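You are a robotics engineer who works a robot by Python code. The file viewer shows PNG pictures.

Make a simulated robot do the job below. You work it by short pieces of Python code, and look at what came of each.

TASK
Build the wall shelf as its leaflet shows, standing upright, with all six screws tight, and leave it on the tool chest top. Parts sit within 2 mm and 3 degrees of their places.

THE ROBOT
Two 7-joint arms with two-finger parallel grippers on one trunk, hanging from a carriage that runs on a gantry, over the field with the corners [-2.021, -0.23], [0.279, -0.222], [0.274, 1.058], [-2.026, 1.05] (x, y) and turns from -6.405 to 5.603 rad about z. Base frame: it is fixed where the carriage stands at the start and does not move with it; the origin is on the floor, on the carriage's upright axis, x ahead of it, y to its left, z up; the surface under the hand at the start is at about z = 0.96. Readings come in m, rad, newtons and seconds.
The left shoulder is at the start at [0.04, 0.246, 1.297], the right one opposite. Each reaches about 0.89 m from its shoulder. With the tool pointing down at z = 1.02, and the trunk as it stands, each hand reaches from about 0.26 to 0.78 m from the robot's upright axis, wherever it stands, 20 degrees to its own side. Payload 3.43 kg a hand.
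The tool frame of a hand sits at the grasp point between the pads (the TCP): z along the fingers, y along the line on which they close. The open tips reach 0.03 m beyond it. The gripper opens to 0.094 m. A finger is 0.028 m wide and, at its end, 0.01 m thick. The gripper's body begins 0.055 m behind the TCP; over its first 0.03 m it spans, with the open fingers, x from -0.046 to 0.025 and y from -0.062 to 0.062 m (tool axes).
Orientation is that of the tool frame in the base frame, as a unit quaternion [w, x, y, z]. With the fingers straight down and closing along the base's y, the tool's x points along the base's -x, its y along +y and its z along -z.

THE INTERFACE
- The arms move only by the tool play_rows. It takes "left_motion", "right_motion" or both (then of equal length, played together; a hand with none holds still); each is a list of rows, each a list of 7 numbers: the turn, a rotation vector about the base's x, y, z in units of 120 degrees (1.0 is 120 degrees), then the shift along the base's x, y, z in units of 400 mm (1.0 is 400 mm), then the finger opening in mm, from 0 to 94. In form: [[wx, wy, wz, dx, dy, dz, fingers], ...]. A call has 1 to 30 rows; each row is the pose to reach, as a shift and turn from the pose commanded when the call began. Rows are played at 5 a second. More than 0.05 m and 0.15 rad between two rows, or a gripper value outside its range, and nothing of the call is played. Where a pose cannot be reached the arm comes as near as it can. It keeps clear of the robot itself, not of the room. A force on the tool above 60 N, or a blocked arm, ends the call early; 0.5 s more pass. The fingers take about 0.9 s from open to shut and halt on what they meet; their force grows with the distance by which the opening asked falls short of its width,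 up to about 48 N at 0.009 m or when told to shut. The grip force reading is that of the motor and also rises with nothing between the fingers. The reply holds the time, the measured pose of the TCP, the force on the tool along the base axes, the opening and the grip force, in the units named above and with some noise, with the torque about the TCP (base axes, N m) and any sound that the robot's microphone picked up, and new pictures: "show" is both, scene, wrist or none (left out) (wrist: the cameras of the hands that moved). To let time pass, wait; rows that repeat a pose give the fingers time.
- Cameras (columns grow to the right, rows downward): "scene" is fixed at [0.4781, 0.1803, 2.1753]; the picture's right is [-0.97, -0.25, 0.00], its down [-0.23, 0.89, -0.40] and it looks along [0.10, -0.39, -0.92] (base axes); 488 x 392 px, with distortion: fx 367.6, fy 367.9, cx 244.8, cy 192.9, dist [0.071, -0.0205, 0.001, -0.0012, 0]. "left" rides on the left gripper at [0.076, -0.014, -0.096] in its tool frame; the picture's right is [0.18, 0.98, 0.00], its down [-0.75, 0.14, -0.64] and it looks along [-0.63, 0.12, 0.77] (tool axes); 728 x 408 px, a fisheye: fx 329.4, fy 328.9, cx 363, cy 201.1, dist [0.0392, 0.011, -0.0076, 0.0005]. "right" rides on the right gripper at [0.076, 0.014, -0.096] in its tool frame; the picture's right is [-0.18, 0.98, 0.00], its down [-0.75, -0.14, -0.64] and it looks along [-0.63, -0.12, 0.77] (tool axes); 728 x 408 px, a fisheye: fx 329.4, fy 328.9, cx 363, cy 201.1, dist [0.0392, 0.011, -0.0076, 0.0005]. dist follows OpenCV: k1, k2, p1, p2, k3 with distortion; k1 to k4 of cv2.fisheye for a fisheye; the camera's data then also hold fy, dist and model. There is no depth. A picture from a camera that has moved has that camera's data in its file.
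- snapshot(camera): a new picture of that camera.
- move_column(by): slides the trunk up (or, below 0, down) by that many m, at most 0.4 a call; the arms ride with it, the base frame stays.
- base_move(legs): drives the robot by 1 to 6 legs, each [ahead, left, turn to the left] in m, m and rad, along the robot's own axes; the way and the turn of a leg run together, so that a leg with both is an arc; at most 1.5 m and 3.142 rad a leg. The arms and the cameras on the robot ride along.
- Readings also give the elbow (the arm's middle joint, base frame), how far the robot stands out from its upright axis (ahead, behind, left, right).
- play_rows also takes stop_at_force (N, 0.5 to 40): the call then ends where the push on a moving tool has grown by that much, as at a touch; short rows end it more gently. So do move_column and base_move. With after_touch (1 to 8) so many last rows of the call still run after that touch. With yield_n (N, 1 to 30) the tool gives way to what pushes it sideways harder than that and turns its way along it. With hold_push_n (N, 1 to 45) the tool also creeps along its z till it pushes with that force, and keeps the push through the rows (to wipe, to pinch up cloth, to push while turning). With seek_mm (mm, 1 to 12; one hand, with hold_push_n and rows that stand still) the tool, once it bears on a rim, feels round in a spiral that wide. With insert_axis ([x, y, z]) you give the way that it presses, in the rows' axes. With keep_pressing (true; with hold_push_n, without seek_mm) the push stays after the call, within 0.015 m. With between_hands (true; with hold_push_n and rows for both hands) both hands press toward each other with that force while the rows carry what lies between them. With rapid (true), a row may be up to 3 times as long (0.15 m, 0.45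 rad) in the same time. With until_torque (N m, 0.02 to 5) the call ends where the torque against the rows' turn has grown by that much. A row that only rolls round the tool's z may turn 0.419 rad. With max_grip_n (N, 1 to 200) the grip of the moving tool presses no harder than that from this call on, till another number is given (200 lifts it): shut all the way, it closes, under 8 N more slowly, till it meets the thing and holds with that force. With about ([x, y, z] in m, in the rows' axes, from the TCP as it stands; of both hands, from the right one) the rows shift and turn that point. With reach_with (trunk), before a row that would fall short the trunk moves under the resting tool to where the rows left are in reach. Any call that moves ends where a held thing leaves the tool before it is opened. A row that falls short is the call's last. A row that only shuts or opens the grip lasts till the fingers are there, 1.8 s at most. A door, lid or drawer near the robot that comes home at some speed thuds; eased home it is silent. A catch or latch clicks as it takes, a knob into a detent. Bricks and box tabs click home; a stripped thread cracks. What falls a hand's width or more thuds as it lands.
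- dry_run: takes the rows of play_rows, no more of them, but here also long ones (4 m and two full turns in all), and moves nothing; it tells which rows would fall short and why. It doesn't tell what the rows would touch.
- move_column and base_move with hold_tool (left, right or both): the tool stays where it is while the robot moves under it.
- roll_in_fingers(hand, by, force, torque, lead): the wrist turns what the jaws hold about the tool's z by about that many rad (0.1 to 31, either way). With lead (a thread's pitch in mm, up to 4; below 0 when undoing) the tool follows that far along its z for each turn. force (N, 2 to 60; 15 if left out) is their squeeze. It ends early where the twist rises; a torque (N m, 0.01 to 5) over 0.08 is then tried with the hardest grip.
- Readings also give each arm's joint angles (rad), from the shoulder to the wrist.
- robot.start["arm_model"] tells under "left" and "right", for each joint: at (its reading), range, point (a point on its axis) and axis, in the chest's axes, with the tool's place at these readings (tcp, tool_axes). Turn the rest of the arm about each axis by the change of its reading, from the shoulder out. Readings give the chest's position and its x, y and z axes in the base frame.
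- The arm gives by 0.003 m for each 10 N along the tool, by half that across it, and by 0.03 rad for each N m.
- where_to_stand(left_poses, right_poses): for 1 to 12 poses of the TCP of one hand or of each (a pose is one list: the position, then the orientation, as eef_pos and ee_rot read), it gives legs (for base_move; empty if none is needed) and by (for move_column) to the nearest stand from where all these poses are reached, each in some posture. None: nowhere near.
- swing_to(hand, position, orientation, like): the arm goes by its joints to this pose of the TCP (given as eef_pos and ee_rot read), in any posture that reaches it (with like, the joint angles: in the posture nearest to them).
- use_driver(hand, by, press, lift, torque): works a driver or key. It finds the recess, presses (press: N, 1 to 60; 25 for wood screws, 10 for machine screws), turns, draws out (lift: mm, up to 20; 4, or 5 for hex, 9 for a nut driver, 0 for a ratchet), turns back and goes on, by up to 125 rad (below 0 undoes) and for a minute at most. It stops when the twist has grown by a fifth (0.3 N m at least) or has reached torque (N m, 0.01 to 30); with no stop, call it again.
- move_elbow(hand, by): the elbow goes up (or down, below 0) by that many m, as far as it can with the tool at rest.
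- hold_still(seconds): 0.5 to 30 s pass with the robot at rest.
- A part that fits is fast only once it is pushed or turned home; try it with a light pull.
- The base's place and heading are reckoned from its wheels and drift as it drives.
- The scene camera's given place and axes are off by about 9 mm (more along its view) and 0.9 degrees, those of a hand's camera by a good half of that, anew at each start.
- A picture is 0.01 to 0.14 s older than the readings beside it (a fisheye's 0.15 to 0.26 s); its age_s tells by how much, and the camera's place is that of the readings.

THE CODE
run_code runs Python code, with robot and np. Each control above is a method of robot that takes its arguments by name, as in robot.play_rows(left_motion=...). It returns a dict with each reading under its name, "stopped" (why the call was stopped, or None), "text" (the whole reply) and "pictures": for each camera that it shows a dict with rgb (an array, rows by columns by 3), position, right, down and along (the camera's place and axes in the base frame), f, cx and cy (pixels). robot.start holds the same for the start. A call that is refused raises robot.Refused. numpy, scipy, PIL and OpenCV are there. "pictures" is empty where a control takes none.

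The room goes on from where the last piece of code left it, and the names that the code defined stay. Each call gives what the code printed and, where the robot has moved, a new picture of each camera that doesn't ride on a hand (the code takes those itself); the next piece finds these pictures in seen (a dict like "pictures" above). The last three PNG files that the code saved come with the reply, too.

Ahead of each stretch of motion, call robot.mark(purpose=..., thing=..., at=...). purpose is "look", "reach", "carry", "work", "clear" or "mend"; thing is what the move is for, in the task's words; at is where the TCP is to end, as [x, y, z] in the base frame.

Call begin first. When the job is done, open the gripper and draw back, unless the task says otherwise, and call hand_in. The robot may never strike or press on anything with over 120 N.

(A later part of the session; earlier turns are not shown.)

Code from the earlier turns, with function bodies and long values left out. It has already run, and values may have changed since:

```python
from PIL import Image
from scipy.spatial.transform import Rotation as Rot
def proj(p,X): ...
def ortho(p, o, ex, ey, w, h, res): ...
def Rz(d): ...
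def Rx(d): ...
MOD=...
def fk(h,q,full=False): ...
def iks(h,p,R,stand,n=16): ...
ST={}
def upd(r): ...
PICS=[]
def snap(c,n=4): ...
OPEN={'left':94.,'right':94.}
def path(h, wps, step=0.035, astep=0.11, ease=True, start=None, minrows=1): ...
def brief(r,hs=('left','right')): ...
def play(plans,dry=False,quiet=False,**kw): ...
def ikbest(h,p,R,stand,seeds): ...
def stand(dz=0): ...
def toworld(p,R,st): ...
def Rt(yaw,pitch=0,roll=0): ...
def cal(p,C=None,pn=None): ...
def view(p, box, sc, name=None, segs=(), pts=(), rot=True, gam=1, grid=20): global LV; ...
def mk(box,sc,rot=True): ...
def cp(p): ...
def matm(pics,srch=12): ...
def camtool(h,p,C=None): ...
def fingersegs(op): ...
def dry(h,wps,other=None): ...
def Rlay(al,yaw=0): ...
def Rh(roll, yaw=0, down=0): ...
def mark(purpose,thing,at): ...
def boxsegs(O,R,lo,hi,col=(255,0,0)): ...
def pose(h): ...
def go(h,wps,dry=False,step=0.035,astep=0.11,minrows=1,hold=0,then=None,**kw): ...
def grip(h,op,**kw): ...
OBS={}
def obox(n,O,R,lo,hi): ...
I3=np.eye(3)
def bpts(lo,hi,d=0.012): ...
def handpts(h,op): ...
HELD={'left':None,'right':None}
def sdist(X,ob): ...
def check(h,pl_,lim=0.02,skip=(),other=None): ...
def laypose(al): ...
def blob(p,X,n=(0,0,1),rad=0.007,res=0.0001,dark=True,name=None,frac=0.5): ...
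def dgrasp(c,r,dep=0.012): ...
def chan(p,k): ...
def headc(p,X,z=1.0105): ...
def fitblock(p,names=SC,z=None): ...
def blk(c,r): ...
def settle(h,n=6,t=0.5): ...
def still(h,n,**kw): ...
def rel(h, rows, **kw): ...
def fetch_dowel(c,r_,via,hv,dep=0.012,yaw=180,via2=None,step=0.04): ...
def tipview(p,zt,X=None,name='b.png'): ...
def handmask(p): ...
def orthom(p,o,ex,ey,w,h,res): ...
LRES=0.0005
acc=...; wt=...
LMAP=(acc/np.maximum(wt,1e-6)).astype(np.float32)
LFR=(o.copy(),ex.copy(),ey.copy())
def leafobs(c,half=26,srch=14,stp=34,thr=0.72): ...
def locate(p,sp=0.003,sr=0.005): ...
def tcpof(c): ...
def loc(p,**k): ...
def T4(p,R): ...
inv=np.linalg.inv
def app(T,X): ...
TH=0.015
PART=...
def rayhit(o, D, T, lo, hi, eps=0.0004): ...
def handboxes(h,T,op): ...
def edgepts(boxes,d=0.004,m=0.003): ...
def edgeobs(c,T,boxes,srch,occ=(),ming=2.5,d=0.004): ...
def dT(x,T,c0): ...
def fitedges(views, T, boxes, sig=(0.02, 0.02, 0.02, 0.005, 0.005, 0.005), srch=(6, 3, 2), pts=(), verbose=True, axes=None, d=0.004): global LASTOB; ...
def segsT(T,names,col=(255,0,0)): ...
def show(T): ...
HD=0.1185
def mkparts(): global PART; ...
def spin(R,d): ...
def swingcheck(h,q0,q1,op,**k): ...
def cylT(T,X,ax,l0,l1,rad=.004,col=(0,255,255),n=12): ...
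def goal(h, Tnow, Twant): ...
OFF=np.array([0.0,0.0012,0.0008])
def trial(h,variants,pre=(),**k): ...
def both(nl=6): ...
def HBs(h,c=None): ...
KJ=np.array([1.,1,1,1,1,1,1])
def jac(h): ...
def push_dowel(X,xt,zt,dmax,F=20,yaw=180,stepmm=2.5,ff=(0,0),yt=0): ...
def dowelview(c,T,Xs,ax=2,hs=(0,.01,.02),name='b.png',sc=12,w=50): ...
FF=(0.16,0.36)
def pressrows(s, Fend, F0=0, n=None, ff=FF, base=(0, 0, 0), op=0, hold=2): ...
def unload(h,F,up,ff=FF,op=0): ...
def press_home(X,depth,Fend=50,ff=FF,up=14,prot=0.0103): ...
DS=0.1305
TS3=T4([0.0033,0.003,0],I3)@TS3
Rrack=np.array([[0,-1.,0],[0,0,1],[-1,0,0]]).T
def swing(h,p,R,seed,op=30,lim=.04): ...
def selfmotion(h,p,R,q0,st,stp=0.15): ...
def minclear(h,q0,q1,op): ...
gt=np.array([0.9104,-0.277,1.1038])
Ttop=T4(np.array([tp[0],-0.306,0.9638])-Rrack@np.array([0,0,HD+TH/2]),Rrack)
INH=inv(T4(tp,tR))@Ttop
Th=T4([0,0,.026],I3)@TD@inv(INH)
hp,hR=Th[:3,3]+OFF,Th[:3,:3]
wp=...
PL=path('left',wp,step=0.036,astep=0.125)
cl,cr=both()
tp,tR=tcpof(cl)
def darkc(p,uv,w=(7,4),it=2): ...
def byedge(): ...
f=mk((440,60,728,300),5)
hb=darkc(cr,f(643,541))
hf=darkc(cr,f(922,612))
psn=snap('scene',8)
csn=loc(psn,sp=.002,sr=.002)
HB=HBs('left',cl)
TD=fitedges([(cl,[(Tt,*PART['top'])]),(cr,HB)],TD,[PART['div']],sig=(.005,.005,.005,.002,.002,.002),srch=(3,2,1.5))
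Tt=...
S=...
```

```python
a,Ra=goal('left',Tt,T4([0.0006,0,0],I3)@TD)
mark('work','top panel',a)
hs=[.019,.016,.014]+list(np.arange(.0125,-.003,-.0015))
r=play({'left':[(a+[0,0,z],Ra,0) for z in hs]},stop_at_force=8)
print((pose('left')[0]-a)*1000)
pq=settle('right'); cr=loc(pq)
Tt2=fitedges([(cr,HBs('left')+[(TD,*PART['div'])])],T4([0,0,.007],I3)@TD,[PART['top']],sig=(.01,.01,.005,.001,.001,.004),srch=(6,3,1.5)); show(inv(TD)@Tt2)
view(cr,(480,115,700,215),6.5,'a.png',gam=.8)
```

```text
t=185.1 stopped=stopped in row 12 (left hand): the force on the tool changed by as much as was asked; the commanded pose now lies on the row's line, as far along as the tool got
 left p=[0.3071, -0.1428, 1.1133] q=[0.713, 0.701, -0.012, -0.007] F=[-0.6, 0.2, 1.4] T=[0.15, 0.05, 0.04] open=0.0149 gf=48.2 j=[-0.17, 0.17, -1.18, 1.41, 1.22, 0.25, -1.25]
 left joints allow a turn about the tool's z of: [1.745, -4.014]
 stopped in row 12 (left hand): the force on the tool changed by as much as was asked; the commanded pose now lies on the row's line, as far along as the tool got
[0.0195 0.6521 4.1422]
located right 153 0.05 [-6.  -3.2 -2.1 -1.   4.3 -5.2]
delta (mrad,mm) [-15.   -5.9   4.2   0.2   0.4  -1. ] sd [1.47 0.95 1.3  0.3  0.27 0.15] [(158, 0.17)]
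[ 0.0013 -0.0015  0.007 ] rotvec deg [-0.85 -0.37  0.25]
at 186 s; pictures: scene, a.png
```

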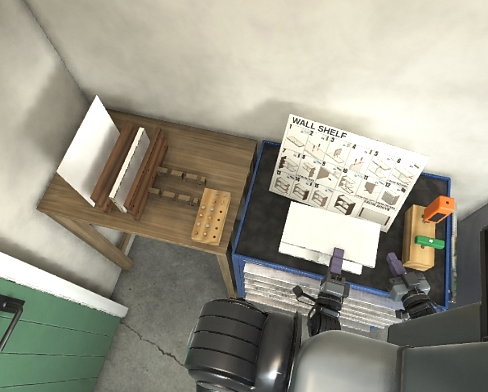

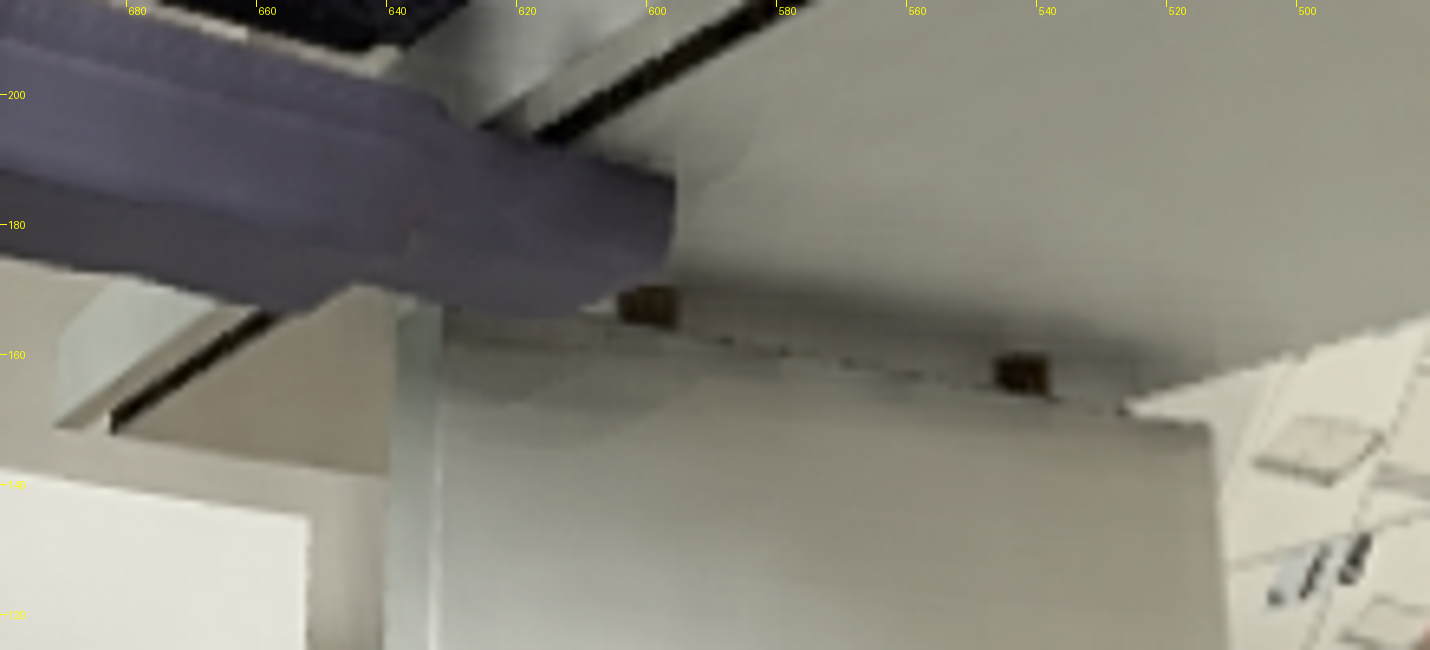

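```python
print({k:(np.round(v[0],3).tolist(),np.round(v[2],3).tolist(),np.round(v[3],3).tolist()) for k,v in OBS.items()})
print(PART); print(TS3); print(TD); print(INH.keys() if isinstance(INH,dict) else INH)
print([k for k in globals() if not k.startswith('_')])
pl=snap('left',4); pr=snap('right',4); ps=snap('scene',4)
Image.fromarray(pl['rgb']).save('l.png'); Image.fromarray(pr['rgb']).save('r.png'); Image.fromarray(ps['rgb']).resize((976,784),Image.BICUBIC).save('s.png')
```

```text
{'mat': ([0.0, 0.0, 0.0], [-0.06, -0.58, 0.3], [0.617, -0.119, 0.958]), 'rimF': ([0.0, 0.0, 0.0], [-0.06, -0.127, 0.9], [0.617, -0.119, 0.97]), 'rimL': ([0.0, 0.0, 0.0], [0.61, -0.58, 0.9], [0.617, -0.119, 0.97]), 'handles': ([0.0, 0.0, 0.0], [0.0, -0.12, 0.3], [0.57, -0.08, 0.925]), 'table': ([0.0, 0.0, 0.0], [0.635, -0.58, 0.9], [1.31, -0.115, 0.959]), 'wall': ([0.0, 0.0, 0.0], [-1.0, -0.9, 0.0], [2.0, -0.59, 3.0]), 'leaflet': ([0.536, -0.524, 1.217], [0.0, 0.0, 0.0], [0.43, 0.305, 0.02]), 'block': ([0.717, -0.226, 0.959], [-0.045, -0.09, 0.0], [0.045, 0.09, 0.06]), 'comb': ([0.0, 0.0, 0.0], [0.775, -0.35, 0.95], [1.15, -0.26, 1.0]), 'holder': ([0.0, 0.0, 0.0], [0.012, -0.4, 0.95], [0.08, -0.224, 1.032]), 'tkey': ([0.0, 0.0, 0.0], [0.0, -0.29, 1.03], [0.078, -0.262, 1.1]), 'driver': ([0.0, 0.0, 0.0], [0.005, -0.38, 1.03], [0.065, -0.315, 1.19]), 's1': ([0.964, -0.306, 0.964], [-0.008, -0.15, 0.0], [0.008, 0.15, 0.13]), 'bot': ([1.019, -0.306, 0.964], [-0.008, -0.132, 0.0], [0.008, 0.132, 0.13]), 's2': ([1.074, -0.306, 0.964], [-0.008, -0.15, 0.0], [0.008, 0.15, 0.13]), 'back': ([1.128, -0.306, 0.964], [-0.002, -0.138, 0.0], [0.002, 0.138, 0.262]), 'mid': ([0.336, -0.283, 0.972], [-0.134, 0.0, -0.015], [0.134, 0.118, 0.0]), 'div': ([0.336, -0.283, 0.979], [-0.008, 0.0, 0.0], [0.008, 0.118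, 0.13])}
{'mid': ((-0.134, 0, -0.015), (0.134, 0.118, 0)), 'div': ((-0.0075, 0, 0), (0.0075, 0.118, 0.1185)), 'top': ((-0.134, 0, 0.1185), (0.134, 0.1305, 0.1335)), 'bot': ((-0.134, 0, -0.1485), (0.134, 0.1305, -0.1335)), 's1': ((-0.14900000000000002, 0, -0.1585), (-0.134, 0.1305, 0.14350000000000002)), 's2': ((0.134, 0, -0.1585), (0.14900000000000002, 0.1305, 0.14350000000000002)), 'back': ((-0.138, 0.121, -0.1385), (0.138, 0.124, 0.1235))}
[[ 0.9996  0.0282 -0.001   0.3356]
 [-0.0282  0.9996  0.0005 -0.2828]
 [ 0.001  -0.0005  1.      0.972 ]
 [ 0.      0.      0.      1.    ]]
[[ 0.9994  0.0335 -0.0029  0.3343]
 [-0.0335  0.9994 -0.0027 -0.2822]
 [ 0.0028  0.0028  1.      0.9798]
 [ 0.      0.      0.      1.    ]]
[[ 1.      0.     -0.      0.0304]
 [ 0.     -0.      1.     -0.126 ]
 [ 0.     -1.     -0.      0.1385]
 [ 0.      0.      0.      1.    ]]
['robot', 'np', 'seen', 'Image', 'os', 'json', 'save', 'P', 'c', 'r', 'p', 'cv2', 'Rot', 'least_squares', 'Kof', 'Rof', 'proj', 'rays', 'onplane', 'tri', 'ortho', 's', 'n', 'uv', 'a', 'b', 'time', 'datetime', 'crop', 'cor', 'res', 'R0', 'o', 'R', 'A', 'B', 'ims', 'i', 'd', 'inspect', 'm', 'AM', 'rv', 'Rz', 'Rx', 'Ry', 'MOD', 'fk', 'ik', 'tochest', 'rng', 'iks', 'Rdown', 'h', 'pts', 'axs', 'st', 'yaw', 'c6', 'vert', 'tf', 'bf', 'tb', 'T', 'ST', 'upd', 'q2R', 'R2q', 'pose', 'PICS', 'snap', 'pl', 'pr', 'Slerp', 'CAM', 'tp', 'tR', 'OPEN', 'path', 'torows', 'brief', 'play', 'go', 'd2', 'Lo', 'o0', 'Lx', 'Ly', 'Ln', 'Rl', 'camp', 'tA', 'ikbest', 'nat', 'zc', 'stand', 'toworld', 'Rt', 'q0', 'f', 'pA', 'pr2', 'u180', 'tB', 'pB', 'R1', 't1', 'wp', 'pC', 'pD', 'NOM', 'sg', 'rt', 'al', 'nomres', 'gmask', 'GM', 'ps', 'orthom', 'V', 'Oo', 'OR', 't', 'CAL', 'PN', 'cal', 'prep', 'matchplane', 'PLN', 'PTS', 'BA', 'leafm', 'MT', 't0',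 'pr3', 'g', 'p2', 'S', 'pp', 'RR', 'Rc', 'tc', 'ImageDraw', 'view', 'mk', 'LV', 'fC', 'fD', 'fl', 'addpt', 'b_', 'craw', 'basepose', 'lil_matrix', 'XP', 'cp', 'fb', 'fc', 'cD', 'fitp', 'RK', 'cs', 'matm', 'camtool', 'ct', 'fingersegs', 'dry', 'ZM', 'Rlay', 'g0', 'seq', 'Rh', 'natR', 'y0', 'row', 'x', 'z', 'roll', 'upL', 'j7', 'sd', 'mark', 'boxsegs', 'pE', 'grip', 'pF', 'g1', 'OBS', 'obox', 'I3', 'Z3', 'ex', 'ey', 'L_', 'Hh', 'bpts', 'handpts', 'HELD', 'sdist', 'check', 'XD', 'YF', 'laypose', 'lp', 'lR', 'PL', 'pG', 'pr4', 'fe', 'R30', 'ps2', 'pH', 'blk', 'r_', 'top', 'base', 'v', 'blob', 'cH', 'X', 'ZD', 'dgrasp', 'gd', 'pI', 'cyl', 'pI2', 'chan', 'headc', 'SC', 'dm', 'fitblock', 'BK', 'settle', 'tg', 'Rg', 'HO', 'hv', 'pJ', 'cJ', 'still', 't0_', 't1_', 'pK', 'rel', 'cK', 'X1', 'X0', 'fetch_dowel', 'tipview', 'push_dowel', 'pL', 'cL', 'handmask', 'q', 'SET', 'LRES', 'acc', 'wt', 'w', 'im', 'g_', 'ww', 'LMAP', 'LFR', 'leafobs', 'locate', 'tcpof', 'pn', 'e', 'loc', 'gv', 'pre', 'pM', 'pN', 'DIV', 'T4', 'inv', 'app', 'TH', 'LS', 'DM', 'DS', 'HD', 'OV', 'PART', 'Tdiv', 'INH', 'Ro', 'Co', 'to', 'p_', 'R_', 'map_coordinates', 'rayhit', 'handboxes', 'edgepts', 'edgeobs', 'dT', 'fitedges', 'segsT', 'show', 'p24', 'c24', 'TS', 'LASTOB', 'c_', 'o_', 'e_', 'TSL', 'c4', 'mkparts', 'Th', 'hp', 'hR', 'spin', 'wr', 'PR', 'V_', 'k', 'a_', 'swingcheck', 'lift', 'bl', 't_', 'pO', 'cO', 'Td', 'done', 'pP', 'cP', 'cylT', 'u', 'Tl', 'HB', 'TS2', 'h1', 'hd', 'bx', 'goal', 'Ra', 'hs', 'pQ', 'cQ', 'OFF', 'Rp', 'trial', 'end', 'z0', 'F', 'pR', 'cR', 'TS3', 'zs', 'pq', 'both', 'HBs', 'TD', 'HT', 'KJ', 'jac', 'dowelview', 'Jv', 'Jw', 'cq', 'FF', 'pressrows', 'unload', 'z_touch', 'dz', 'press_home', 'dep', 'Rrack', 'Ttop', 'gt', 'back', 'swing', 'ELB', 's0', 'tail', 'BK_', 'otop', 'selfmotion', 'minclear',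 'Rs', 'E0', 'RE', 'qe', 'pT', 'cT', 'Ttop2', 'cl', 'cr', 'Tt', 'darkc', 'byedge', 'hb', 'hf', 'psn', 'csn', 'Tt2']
at 186 s; pictures: l.png, r.png, s.png
```

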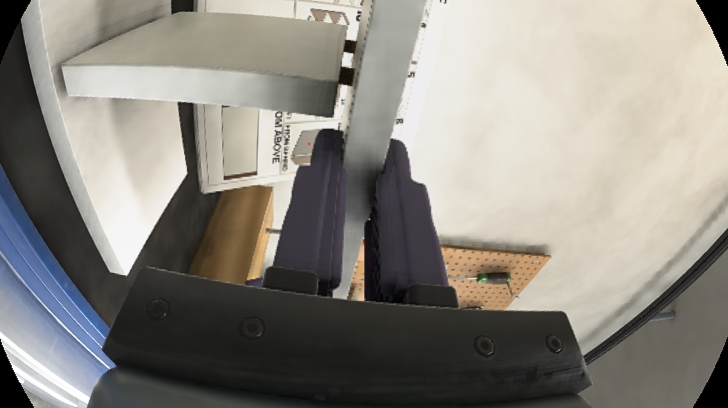

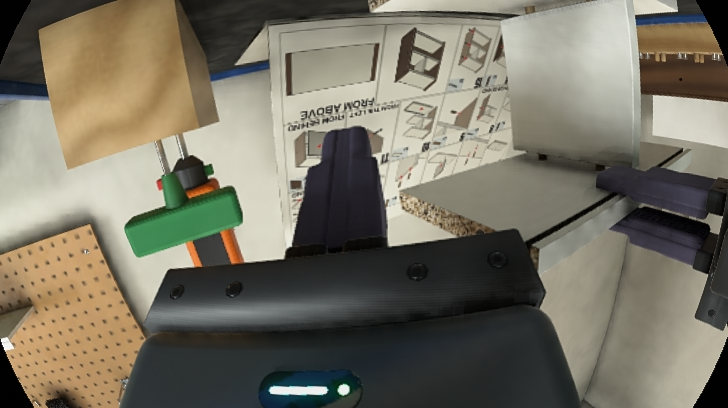

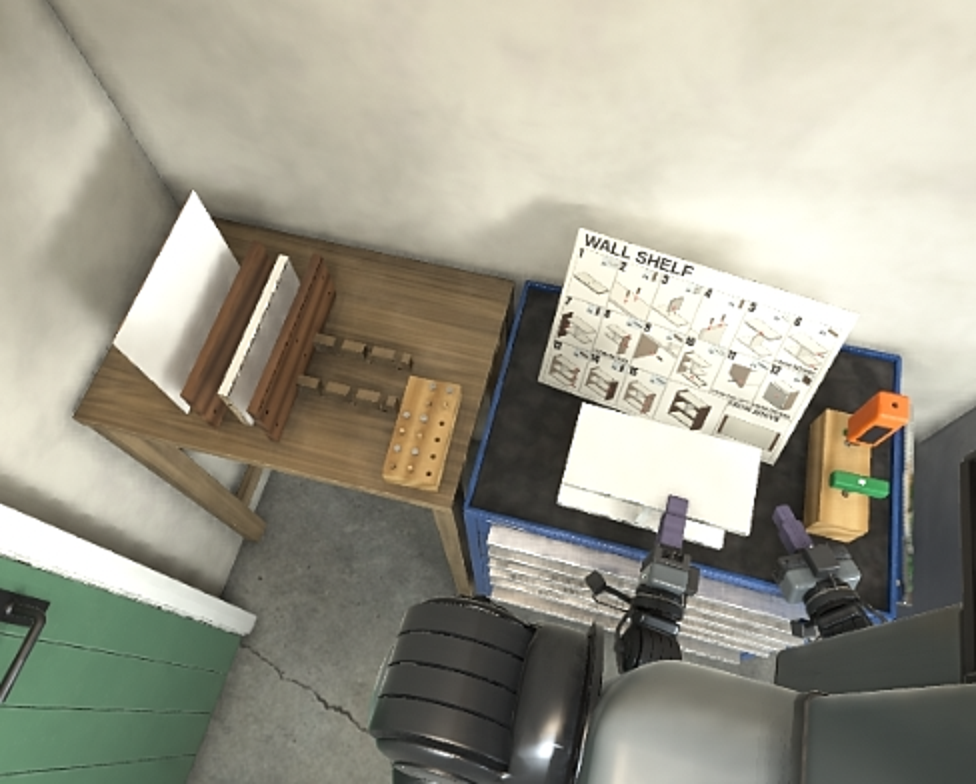

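```python
print(acc.shape,wt.shape,LMAP.shape,LRES)
a=acc/np.maximum(wt if wt.ndim==acc.ndim else wt[...,None],1e-9)
print(a.min(),a.max())
best=[]
for p in PICS:
    if p['cam']!='scene':
        c=cal(p); ctr=LFR[0]+LFR[1]*.215+LFR[2]*.15
        d=np.linalg.norm(ctr-c['position']); u=proj(c,ctr)[0]
        best.append((p['id'],p['cam'],round(d,2),np.round(u).tolist()))
print(best)
```

```text
(610, 860) (610, 860) (610, 860) 0.0005
-1.8781072 1.1499363
[(0, 'left', np.float64(0.44), [328.0, 320.0]), (1, 'right', np.float64(0.55), [637.0, 170.0]), (2, 'left', np.float64(0.25), [377.0, 72.0]), (3, 'right', np.float64(0.76), [550.0, 90.0]), (4, 'left', np.float64(0.22), [520.0, 269.0]), (5, 'left', np.float64(0.43), [-55.0, 106.0]), (6, 'left', np.float64(0.72), [50.0, 227.0]), (8, 'right', np.float64(0.76), [550.0, 90.0]), (9, 'left', np.float64(0.5), [814.0, 151.0]), (10, 'left', np.float64(0.49), [846.0, 188.0]), (11, 'left', np.float64(0.49), [846.0, 188.0]), (12, 'left', np.float64(0.49), [841.0, 184.0]), (13, 'left', np.float64(0.34), [506.0, 99.0]), (14, 'right', np.float64(0.76), [550.0, 90.0]), (15, 'right', np.float64(0.76), [550.0, 90.0]), (17, 'left', np.float64(0.37), [555.0, 113.0]), (18, 'left', np.float64(0.52), [505.0, 436.0]), (19, 'left', np.float64(0.52), [505.0, 438.0]), (20, 'left', np.float64(0.2), [702.0, 325.0]), (21, 'left', np.float64(0.2), [732.0, 369.0]), (22, 'left', np.float64(0.2), [732.0, 376.0]), (23, 'left', np.float64(0.2), [700.0, 316.0]), (24, 'left', np.float64(0.25), [733.0, 314.0]), (25, 'left', np.float64(0.25), [763.0, 362.0]), (26, 'left', np.float64(0.29), [625.0, 315.0]), (27, 'left', np.float64(0.61), [-20.0, 144.0]), (28, 'left', np.float64(0.59), [-44.0, 162.0]), (29, 'left', np.float64(0.3), [401.0, -130.0]), (30, 'left',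 np.float64(0.3), [400.0, -130.0]), (31, 'right', np.float64(0.43), [432.0, 126.0]), (32, 'right', np.float64(0.43), [432.0, 126.0]), (33, 'right', np.float64(0.43), [432.0, 126.0]), (34, 'right', np.float64(0.42), [432.0, 127.0]), (35, 'right', np.float64(0.43), [432.0, 126.0]), (36, 'left', np.float64(0.26), [649.0, 200.0]), (37, 'right', np.float64(0.43), [433.0, 126.0]), (38, 'right', np.float64(0.42), [434.0, 127.0]), (39, 'right', np.float64(0.43), [433.0, 126.0]), (40, 'left', np.float64(0.29), [640.0, 185.0]), (41, 'right', np.float64(0.43), [434.0, 127.0]), (42, 'left', np.float64(0.26), [594.0, 174.0]), (43, 'right', np.float64(0.43), [434.0, 127.0]), (44, 'right', np.float64(0.43), [434.0, 127.0]), (45, 'left', np.float64(0.3), [635.0, 188.0]), (46, 'right', np.float64(0.43), [434.0, 127.0]), (47, 'left', np.float64(0.61), [830.0, 153.0]), (48, 'left', np.float64(0.37), [327.0, 4.0]), (49, 'right', np.float64(0.43), [433.0, 128.0]), (51, 'right', np.float64(0.43), [434.0, 128.0]), (52, 'left', np.float64(0.37), [341.0, 7.0]), (53, 'right', np.float64(0.43), [434.0, 128.0])]
at 186 s; pictures: none, as the robot has not moved
```

```python
o,ex,ey=LFR
for i,nm in((2,'a.png'),(4,'b.png')):
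    Image.fromarray(ortho(cal(PICS[i]),o,ex,ey,0.43,0.305,0.0003)).save(nm)
```

```text
at 186 s; pictures: a.png, b.png
```

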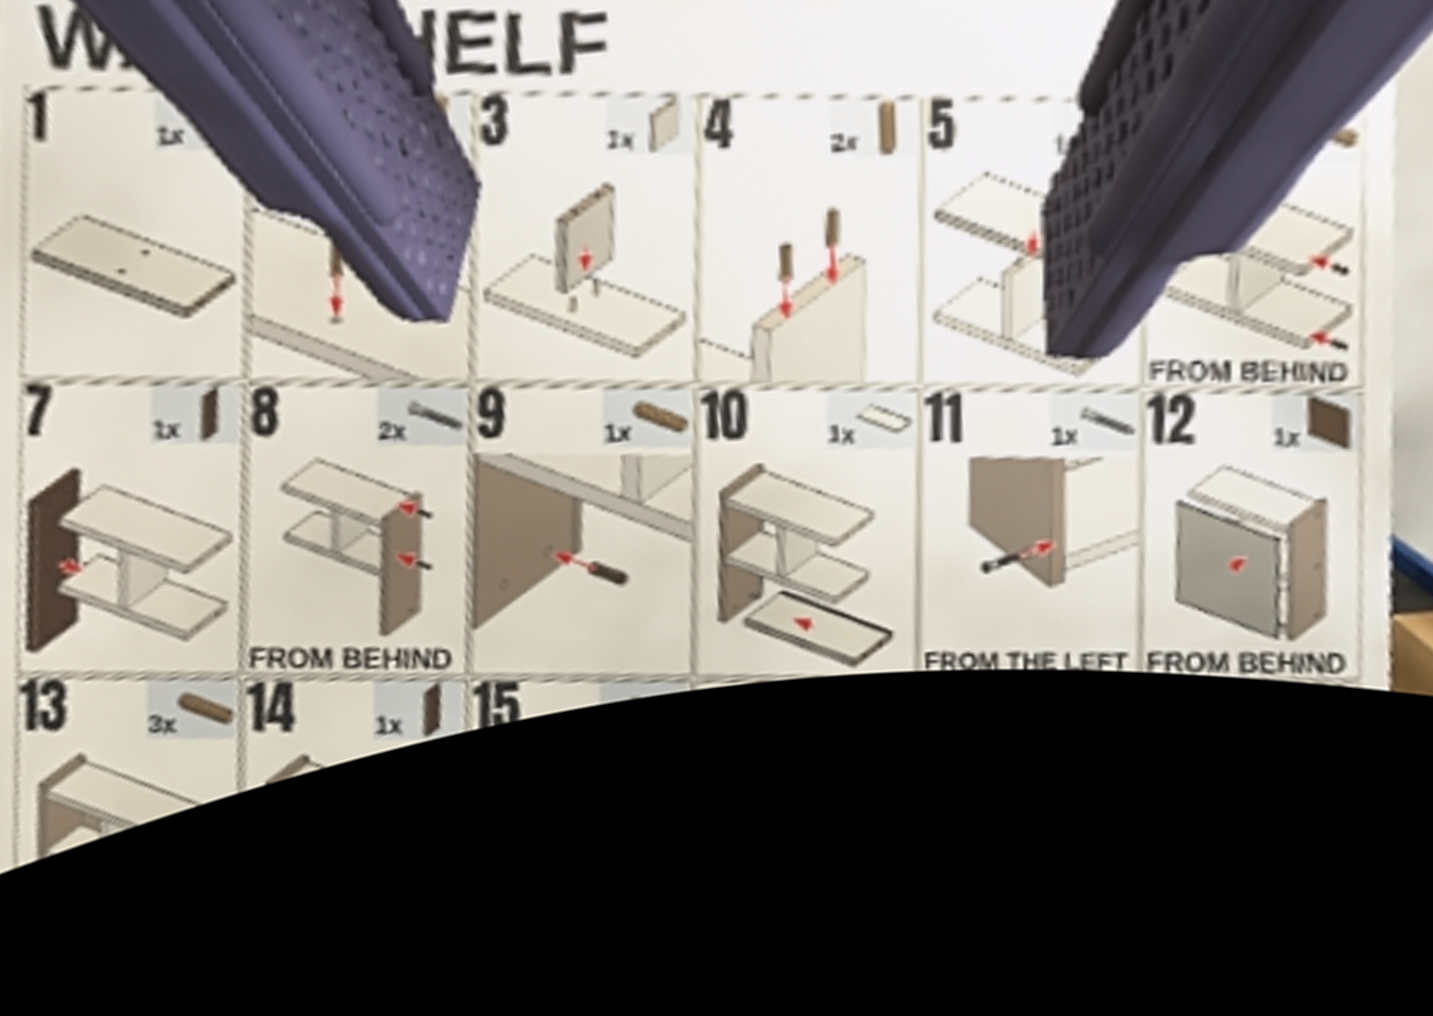

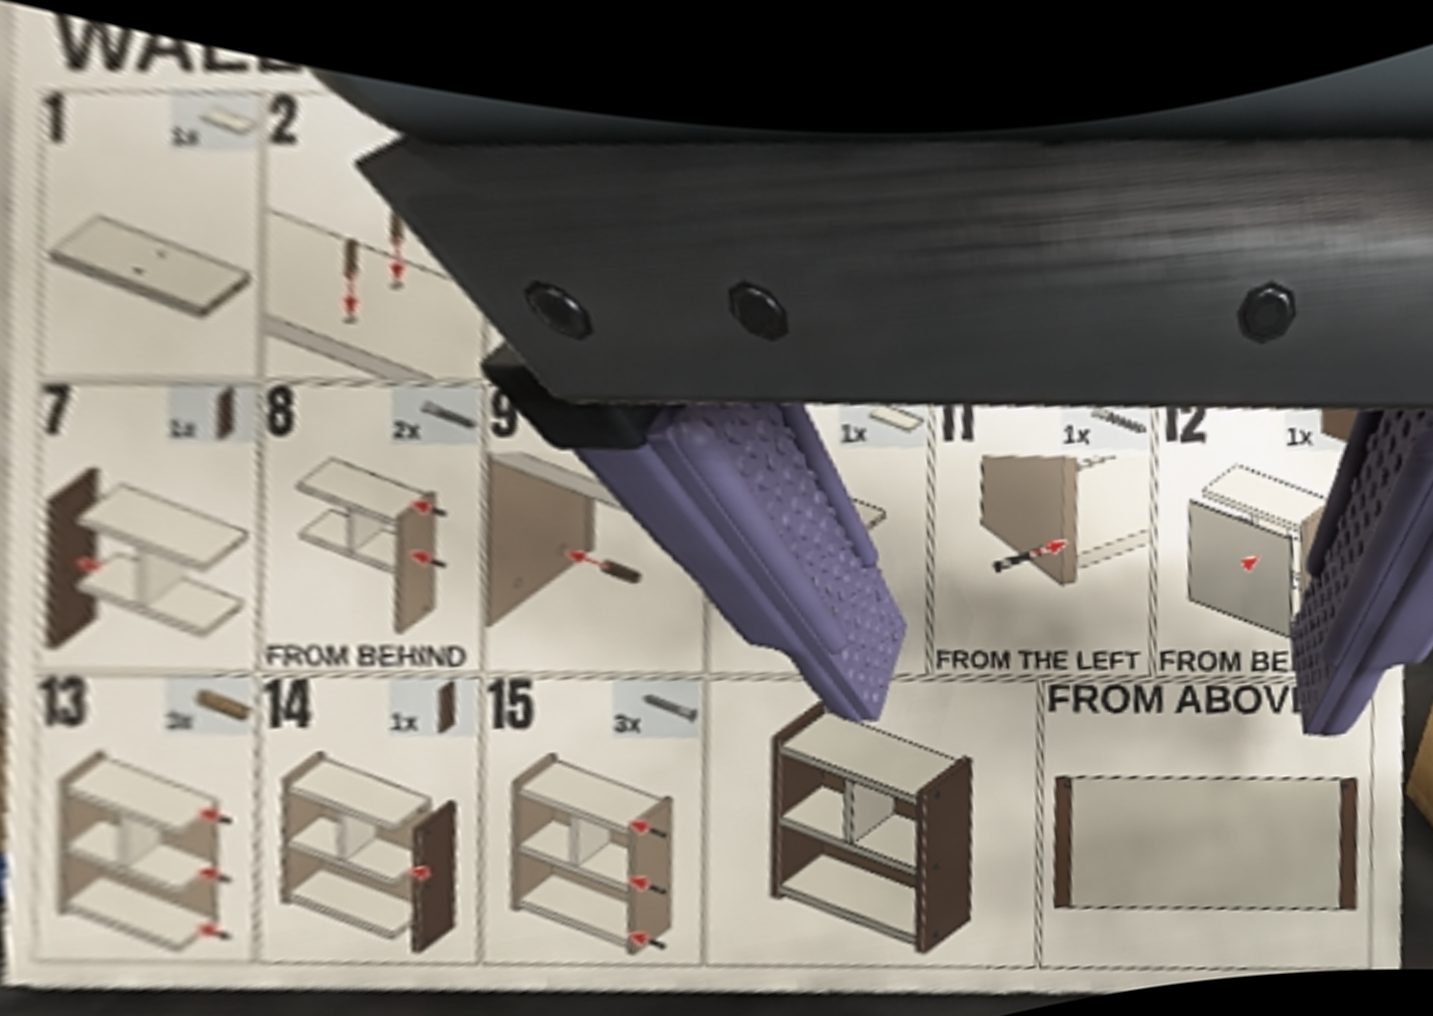

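```python
print(KJ, FF, MOD['left']['rng'].round(2).tolist(), MOD['right']['rng'].round(2).tolist())
print({k:v for k,v in ST.items() if 'stands' in k or 'elbow' in k or 'chest' in k})
r=upd(robot.hold_still(seconds=0.5)); print(r['text'])
def comp(h,q,st=None,tip=0.033):
    st=st or stand(); p,R,pts,axs=fk(h,np.array(q),True); Rb=Rz(st[2]); p=p+R[:,2]*tip
    Jv=Rb@np.cross(axs,p-pts).T; return Jv@np.diag(1/np.array(KJ))@Jv.T*1000
ctr=app(TS3,[0,0.059,0])[0]; print(ctr)
for h,yaw,sx in (('left',180,1),('right',0,-1)):
    R=Rt(yaw,20); p=np.array([ctr[0]+sx*.035,ctr[1],1.12])-R[:,2]*.033
    b=ikbest(h,p,R,stand(),[np.array(ST[h+'_joint angles'])]+[a[1] for a in iks(h,p,R,stand(),8)])
    print(h,p,R[:,2])
    for q in selfmotion(h,p,R,b[1],stand(),0.3):
        C=comp(h,q); el=toworld(fk(h,q,True)[2][3],I3,stand())[0]
        print(np.round(q,2),'elbow',np.round(el,2),'kz %.2f'%(1/C[2,2]),np.round(C[:2,2]/C[2,2],2))
```

```text
[1. 1. 1. 1. 1. 1. 1.] (0.16, 0.36) [[-1.15, 2.97], [-0.4, 2.57], [-2.57, 2.57], [0.03, 2.51], [-1.47, 1.47], [-2.01, 2.01], [-3.0, 3.0]] [[-1.15, 2.97], [-0.4, 2.57], [-2.57, 2.57], [0.03, 2.51], [-1.47, 1.47], [-2.01, 2.01], [-3.0, 3.0]]
{'left_elbow': [0.5445, 0.2091, 1.2624], 'right_elbow': [-0.1766, 0.1564, 1.3196], 'stands out': [0.419, 0.094, 0.353, 0.526], 'chest position': [0.2683, 0.1985, 1.5978], 'chest axes': [[0.0081, -1.0, 0.0], [1.0, 0.0081, 0.0], [0.0, 0.0, 1.0]]}
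time_s: 186.1
left_eef_pos: [0.3071, -0.1428, 1.1134]
left_ee_rot: [0.712, 0.702, -0.013, -0.006]
left_force: [-0.6, -0.2, -0.1]
left_mean force: [0.18, 0.38, 0.03]
left_ft_torque: [0.01, 0.16, 0.03]
left_opening: 0.0149
left_grasp_force: 47.7
left_joint angles: [-0.173, 0.175, -1.182, 1.414, 1.213, 0.246, -1.26]
left_elbow: [0.5461, 0.2072, 1.2631]
right_eef_pos: [0.1351, -0.1886, 1.0677]
right_ee_rot: [0.483, 0.44, 0.692, -0.307]
right_force: [0.4, 0.6, 0.5]
right_mean force: [-0.14, -0.3, -0.18]
right_ft_torque: [0.0, -0.01, -0.02]
right_opening: 0.0
right_grasp_force: 37.1
right_joint angles: [-0.054, 0.707, -1.11, 1.707, 0.597, -0.084, 0.534]
right_elbow: [-0.1766, 0.1564, 1.3196]
trunk travel left (down, up): [-0.751, 0.03]
robot x, y, heading: [0.2696, 0.1988, -1.561]
stands out: [0.419, 0.094, 0.353, 0.526]
chest position: [0.2683, 0.1985, 1.5978]
chest axes: [[0.0081, -1.0, 0.0], [1.0, 0.0081, 0.0], [0.0, 0.0, 1.0]]
[ 0.3373 -0.2238  0.972 ]
left [ 0.3836 -0.2238  1.151 ] [-0.342   0.     -0.9397]
[ 1.74  0.42 -2.53  1.84 -0.34  0.04  1.3 ] elbow [ 0.64 -0.15  1.63] kz 0.00 [-0.67 -0.97]
[ 1.64  0.52 -2.35  1.83 -0.5   0.01  1.21] elbow [ 0.67 -0.14  1.6 ] kz 0.00 [-0.65 -0.93]
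[ 1.52  0.61 -2.17  1.81 -0.65 -0.03  1.12] elbow [ 0.69 -0.13  1.57] kz 0.00 [-0.62 -0.9 ]
[ 1.39  0.66 -1.97  1.8  -0.79 -0.08  1.04] elbow [ 0.7  -0.12  1.53] kz 0.00 [-0.6  -0.88]
[ 1.24  0.7  -1.76  1.78 -0.92 -0.14  0.97] elbow [ 0.71 -0.1   1.5 ] kz 0.00 [-0.57 -0.87]
[ 1.09  0.71 -1.55  1.77 -1.04 -0.21  0.9 ] elbow [ 0.71 -0.08  1.47] kz 0.00 [-0.55 -0.85]
[ 0.94  0.7  -1.34  1.75 -1.16 -0.28  0.84] elbow [ 0.71 -0.07  1.44] kz 0.00 [-0.53 -0.85]
[ 0.8   0.66 -1.14  1.73 -1.28 -0.36  0.79] elbow [ 0.7  -0.05  1.41] kz 0.00 [-0.5  -0.85]
[ 0.67  0.6  -0.93  1.7  -1.4  -0.45  0.73] elbow [ 0.69 -0.04  1.38] kz 0.00 [-0.47 -0.86]
[ 0.6   0.56 -0.82  1.69 -1.47 -0.51  0.71] elbow [ 0.68 -0.03  1.36] kz 0.00 [-0.46 -0.86]
right [ 0.291  -0.2238  1.151 ] [ 0.342   0.     -0.9397]
[ 1.75  0.03 -2.52  1.7  -0.26  0.05  1.65] elbow [ 0.03 -0.18  1.63] kz 0.00 [ 0.7  -0.89]
[ 1.65  0.14 -2.37  1.69 -0.43  0.01  1.53] elbow [ 0.   -0.18  1.6 ] kz 0.00 [ 0.7  -0.81]
[ 1.55  0.23 -2.2   1.67 -0.6  -0.03  1.42] elbow [-0.03 -0.18  1.57] kz 0.00 [ 0.7  -0.74]
[ 1.43  0.29 -2.02  1.66 -0.75 -0.1   1.31] elbow [-0.05 -0.17  1.54] kz 0.00 [ 0.69 -0.69]
[ 1.29  0.34 -1.84  1.64 -0.89 -0.17  1.21] elbow [-0.06 -0.16  1.5 ] kz 0.00 [ 0.68 -0.65]
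[ 1.16  0.36 -1.64  1.61 -1.02 -0.26  1.12] elbow [-0.07 -0.14  1.46] kz 0.00 [ 0.67 -0.63]
[ 1.02  0.36 -1.45  1.59 -1.14 -0.36  1.03] elbow [-0.07 -0.13  1.43] kz 0.00 [ 0.66 -0.61]
[ 0.89  0.34 -1.25  1.57 -1.26 -0.46  0.95] elbow [-0.06 -0.11  1.4 ] kz 0.00 [ 0.65 -0.61]
[ 0.76  0.29 -1.06  1.54 -1.37 -0.58  0.88] elbow [-0.05 -0.08  1.37] kz 0.00 [ 0.63 -0.61]
[ 0.66  0.24 -0.91  1.51 -1.47 -0.69  0.82] elbow [-0.03 -0.07  1.35] kz 0.00 [ 0.62 -0.62]
at 186 s; pictures: scene
```

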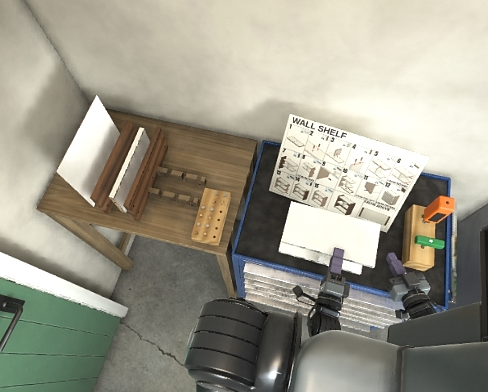

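```python
HELD['left']=None
Ttop_now=T4(TD[:3,3]+[0,0,0.006],TD[:3,:3]); obox('top',Ttop_now[:3,3],Ttop_now[:3,:3],*PART['top'])
ctr=app(Ttop_now,[0,0.059,HD+TH])[0]+OFF; print(ctr)
def slerpR(A,B,f): return Rot.from_rotvec(f*Rot.from_matrix(B@A.T).as_rotvec()).as_matrix()@A
RL=Rt(180,20); RR_=Rt(0,20)
tipL=ctr+[.035,-.001,0]; tipR=ctr+[-.035,.001,0]
hL=tipL-RL[:,2]*.033+[0,0,.012]; hR_=tipR-RR_[:,2]*.033+[0,0,.012]
pl0,Rl0=pose('left'); pr0,Rr0=pose('right')
PLl=[(pl0,Rl0,40),(pl0+[0,.004,0],Rl0,40)]
PLl+=path('left',[(pl0+[0.003,.040,.002],Rl0,40),(np.array([.34,-.105,1.16]),slerpR(Rl0,RL,.25),20),(np.array([.385,-.17,1.185]),slerpR(Rl0,RL,.7),0),(hL,RL,0)],start=PLl[-1][:2],astep=.13)
PLl=[(a[0],a[1],40 if i<4 else a[2]) for i,a in enumerate(PLl)]
PLr=path('right',[(np.array([.16,-.16,1.15]),slerpR(Rr0,RR_,.35),0),(np.array([.23,-.20,1.18]),slerpR(Rr0,RR_,.75),0),(hR_,RR_,0)],astep=.12)
print(len(PLl),len(PLr))
check('left',PLl[4:]); check('right',PLr)
play({'left':PLl,'right':PLr},dry=True)
```

```text
[ 0.3358 -0.2224  1.1203]
17 13
rows 13 close: {('tip', 'top'): (0.0107, 12)}
rows 13 close: {('tip', 'top'): (0.0109, 12)}
dry(17 rows): every row is in reach
at 186 s; pictures: scene
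```

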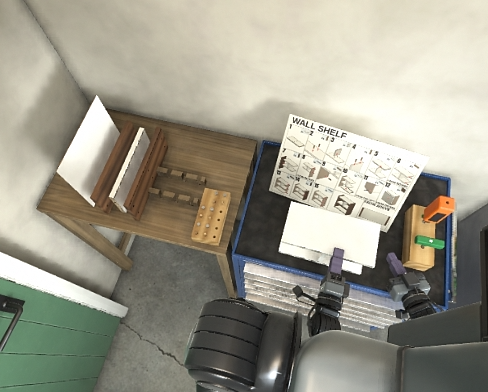

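```python
mark('reach','top panel',hL)
PLr2=[(pr0,Rr0,0)]*2+PLr
r=play({'left':PLl,'right':PLr2})
cl,cr=both()
view(cl,(150,0,580,300),2.5,'a.png',segs=segsT(Ttop_now,['top']))
view(cr,(150,0,580,300),2.5,'b.png',segs=segsT(Ttop_now,['top']))
```

```text
t=193.3 stopped=None
 left p=[0.3818, -0.2242, 1.1646] q=[-0.006, 0.985, 0.001, -0.174] F=[-0.5, -0.4, 0.6] T=[-0.01, 0.0, 0.0] open=0.0 gf=36.8 j=[1.02, 0.7, -1.41, 1.77, -1.15, -0.23, 0.9]
 right p=[0.2904, -0.2209, 1.1634] q=[0.177, 0.002, 0.984, 0.0] F=[-0.1, 0.0, -0.8] T=[-0.01, 0.01, 0.03] open=0.0 gf=36.9 j=[0.89, 0.35, -1.24, 1.6, -1.29, -0.46, 0.99]
 left joints allow a turn about the tool's z of: [4.189, -2.094]
 right joints allow a turn about the tool's z of: [2.094, -4.712]
located left 150 0.08 [-2.4  0.7  3.2  0.9 -2.  -1.5]
located right 177 0.04 [-1.2 -6.4  1.5 -6.4 -2.2 -0.4]
at 194 s; pictures: scene, a.png, b.png
```

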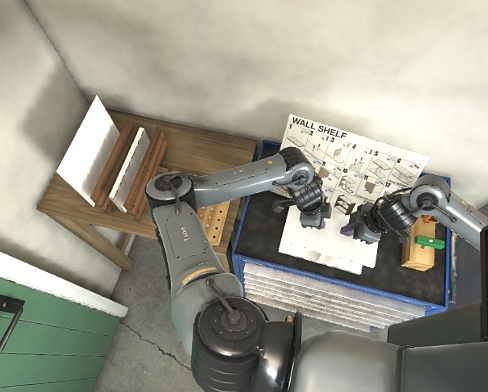

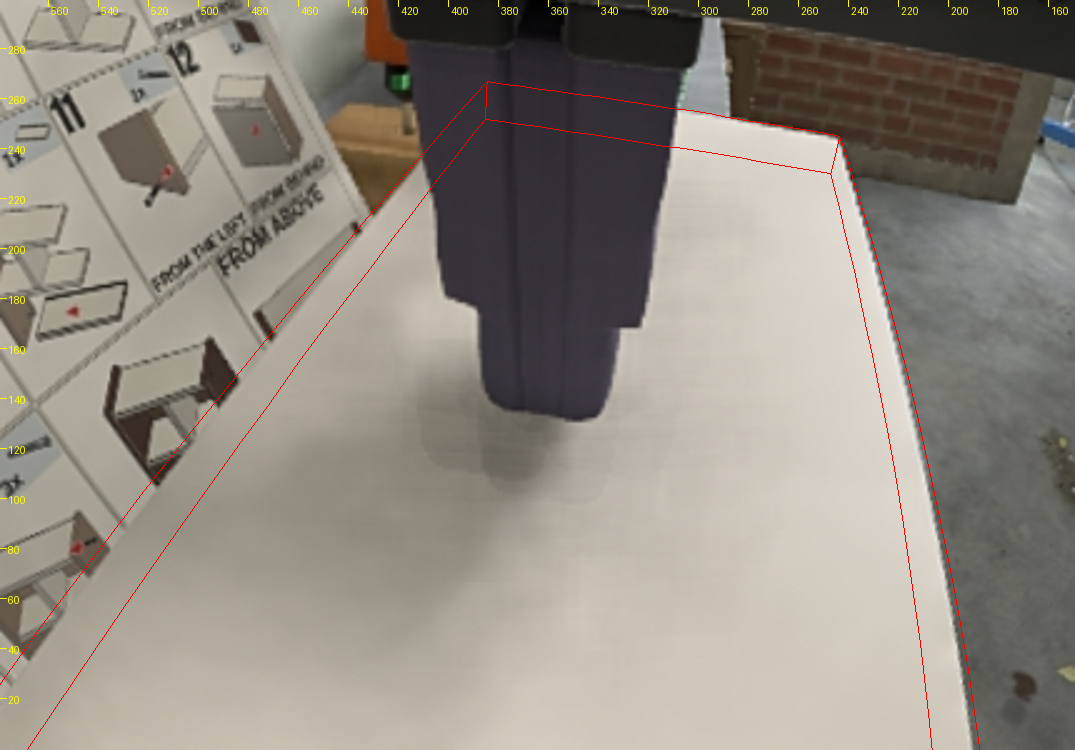

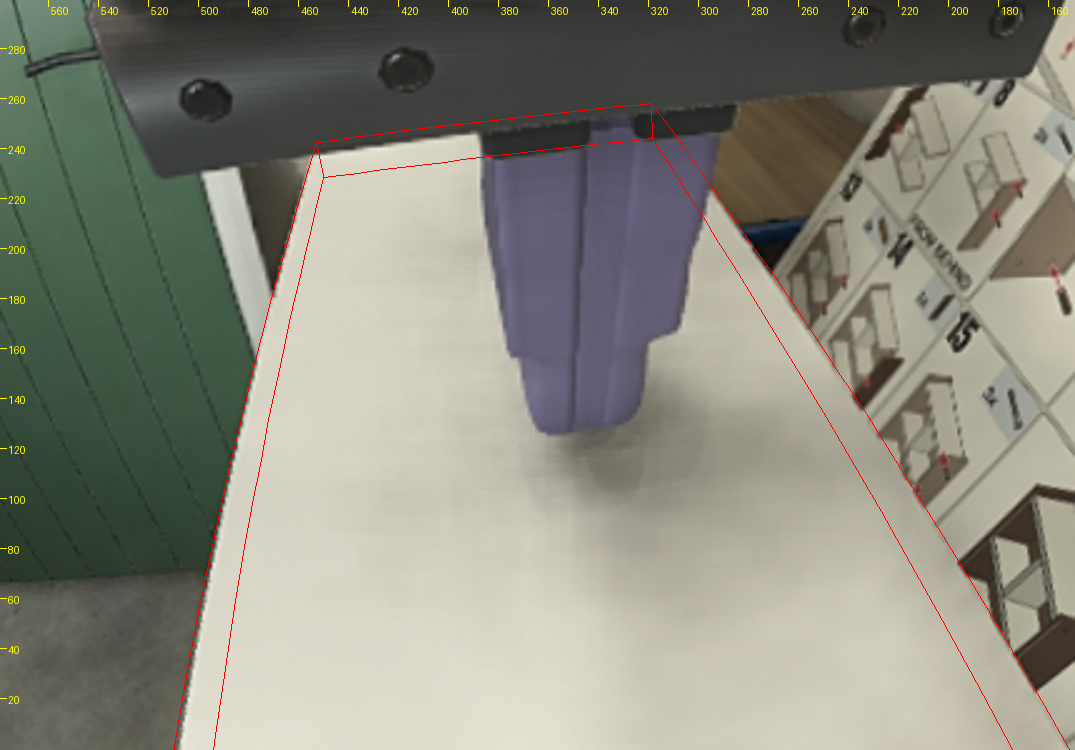

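```python
def rel2(L,R_,**kw):
    f=lambda rows:[[0,0,0,a[0]/400,a[1]/400,a[2]/400,float(a[3])] for a in rows]
    r=upd(robot.play_rows(left_motion=f(L),right_motion=f(R_),**kw)); OPEN['left']=L[-1][3]; OPEN['right']=R_[-1][3]; brief(r); 
    return r
FFL=np.array([.22,.36]); FFR=np.array([-.25,.28])
mark('work','top panel',hL-[0,0,.024])
def seq(ff,z0,ds,es): return [(ff[0]*e,ff[1]*e,-(z0+d),0) for d,e in zip(ds,es)]
ds=[5,9,12,15,18,18,18]; es=[0,0,2,4.5,7,7,7]
r=rel2(seq(FFL,0.6,ds,es),seq(FFR,0,ds,es))
```

```text
t=195.3 stopped=None
 left p=[0.3826, -0.2235, 1.1521] q=[-0.003, 0.984, 0.001, -0.177] F=[-1.2, 0.2, 11.7] T=[-0.02, 0.03, 0.03] open=0.0 gf=37.9 j=[1.0, 0.7, -1.42, 1.74, -1.11, -0.24, 0.86]
 right p=[0.2893, -0.2219, 1.1532] q=[0.177, 0.001, 0.984, -0.002] F=[2.3, 2.7, 12.8] T=[0.09, -0.04, 0.04] open=0.0 gf=37.1 j=[0.92, 0.36, -1.32, 1.59, -1.21, -0.43, 0.98]
 left_mean force: [-0.6, 0.09, 11.86]
 right_mean force: [0.88, 2.33, 12.83]
 left joints allow a turn about the tool's z of: [4.189, -2.269]
 right joints allow a turn about the tool's z of: [2.094, -4.538]
at 195 s; pictures: scene
```

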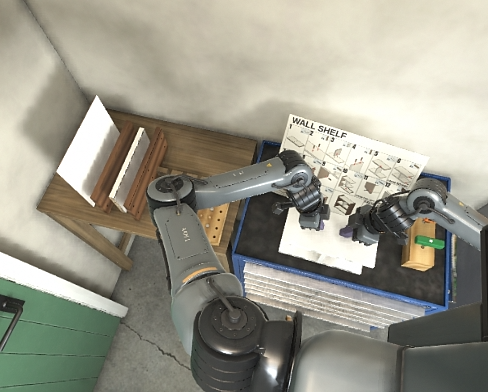

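```python
FFL=np.array([.19,.36]); FFR=np.array([-.21,.42])
ds=[4,8,12,16,19,22,22,22,22]; es=[2,4,7,9.3,10.7,12,12,12,12]
r=rel2(seq(FFL,0,ds,es),seq(FFR,0,ds,es))
print(pose('left')[0],pose('right')[0])
```

```text
t=197.2 stopped=None
 left p=[0.3831, -0.2246, 1.1423] q=[0.002, 0.983, -0.001, -0.182] F=[-2.4, 1.9, 38.9] T=[0.04, -0.03, 0.01] open=0.0 gf=37.1 j=[0.97, 0.7, -1.42, 1.74, -1.08, -0.25, 0.83]
 right p=[0.2895, -0.2227, 1.1423] q=[0.182, 0.0, 0.983, -0.007] F=[1.4, 2.3, 41.4] T=[0.08, 0.04, 0.0] open=0.0 gf=37.4 j=[0.9, 0.37, -1.33, 1.59, -1.18, -0.44, 0.95]
 left_mean force: [-2.29, 2.95, 40.4]
 right_mean force: [1.28, 1.65, 41.89]
 left joints allow a turn about the tool's z of: [4.189, -2.269]
 right joints allow a turn about the tool's z of: [2.269, -4.538]
[ 0.3842 -0.2239  1.1422] [ 0.2904 -0.2218  1.1433]
at 197 s; pictures: scene
```

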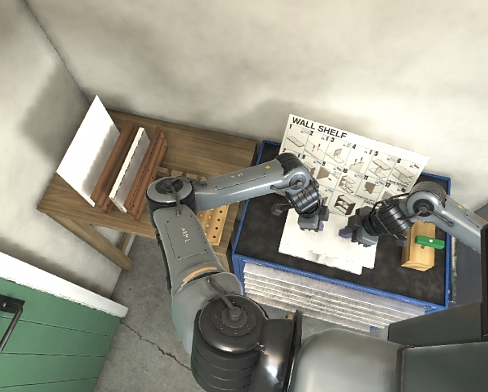

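```python
L=[(0.1,1.0,-2.5,0),(0.3,1.6,-5,0),(0.5,2.3,-7.2,0)]; R_=[(-0.2,0.8,-2.3,0),(-0.4,1.4,-4.6,0),(-0.6,2.0,-6.7,0)]
r=rel2(L+[L[-1]]*4,R_+[R_[-1]]*4)
print(pose('left')[0],pose('right')[0])
```

```text
t=198.7 stopped=None
 left p=[0.3832, -0.2242, 1.142] q=[0.003, 0.983, -0.001, -0.182] F=[-0.8, 4.6, 55.6] T=[0.15, -0.08, 0.05] open=0.0 gf=37.0 j=[0.97, 0.71, -1.42, 1.74, -1.08, -0.25, 0.83]
 right p=[0.2896, -0.2223, 1.142] q=[0.183, 0.0, 0.983, -0.007] F=[-0.1, 5.3, 56.6] T=[0.17, 0.16, -0.02] open=0.0 gf=37.0 j=[0.9, 0.37, -1.33, 1.59, -1.18, -0.44, 0.95]
 left_mean force: [-1.16, 5.47, 56.83]
 right_mean force: [-0.87, 5.51, 56.76]
 left joints allow a turn about the tool's z of: [4.189, -2.269]
 right joints allow a turn about the tool's z of: [2.269, -4.538]
[ 0.3835 -0.2252  1.1406] [ 0.2905 -0.2215  1.1431]
at 199 s; pictures: scene
```

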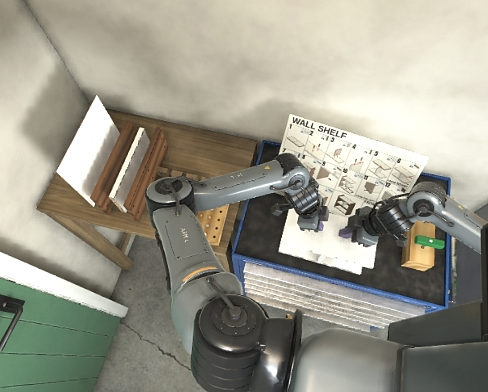

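```python
mark('clear','top panel',hL+[0,0,.01])
L=[(-1.4,-3,8,0),(-2.9,-6,16,0),(-4.3,-9,24.5,0),(-2,-8,38,0)]; R_=[(1.6,-3,8,0),(3.2,-6,16,0),(4.9,-9,24.5,0),(2,-8,38,0)]
r=rel2(L,R_)
cl,cr=both()
Tn=T4(TD[:3,3]+[0,0,-0.0075],TD[:3,:3])
Tn=fitedges([(cl,HBs('left',cl)+HBs('right',cr)),(cr,HBs('left',cl)+HBs('right',cr))],Tn,[PART['top']],sig=(.01,.01,.02,.003,.003,.003)); show(Tn); byedge()
view(cl,(150,0,580,300),2.5,'a.png',segs=segsT(Tn,['top']))
view(cr,(150,0,580,300),2.5,'b.png',segs=segsT(Tn,['top']))
```

```text
t=200.6 stopped=None
 left p=[0.3839, -0.2224, 1.1548] q=[-0.005, 0.985, 0.001, -0.174] F=[-0.2, 0.6, -0.4] T=[0.02, -0.03, -0.02] open=0.0 gf=37.4 j=[1.01, 0.7, -1.43, 1.75, -1.12, -0.23, 0.88]
 right p=[0.2868, -0.2194, 1.1551] q=[0.173, 0.0, 0.985, 0.0] F=[0.2, -0.1, 0.0] T=[0.01, 0.0, 0.03] open=0.0 gf=37.3 j=[0.92, 0.36, -1.31, 1.6, -1.23, -0.43, 0.99]
 left joints allow a turn about the tool's z of: [4.189, -2.269]
 right joints allow a turn about the tool's z of: [2.094, -4.538]
located left 154 0.09 [-1.5 -0.1  4.5  1.1 -1.3 -2. ]
located right 177 0.03 [ 0.1 -3.7  4.2 -6.4 -2.4 -0.1]
delta (mrad,mm) [0. 0. 0. 0. 0. 0.] sd [10. 10. 20.  3.  3.  3.] []
[ 0.3343 -0.2822  0.9723] rotvec deg [ 0.16 -0.17 -1.92]
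at 201 s; pictures: scene, a.png, b.png
```

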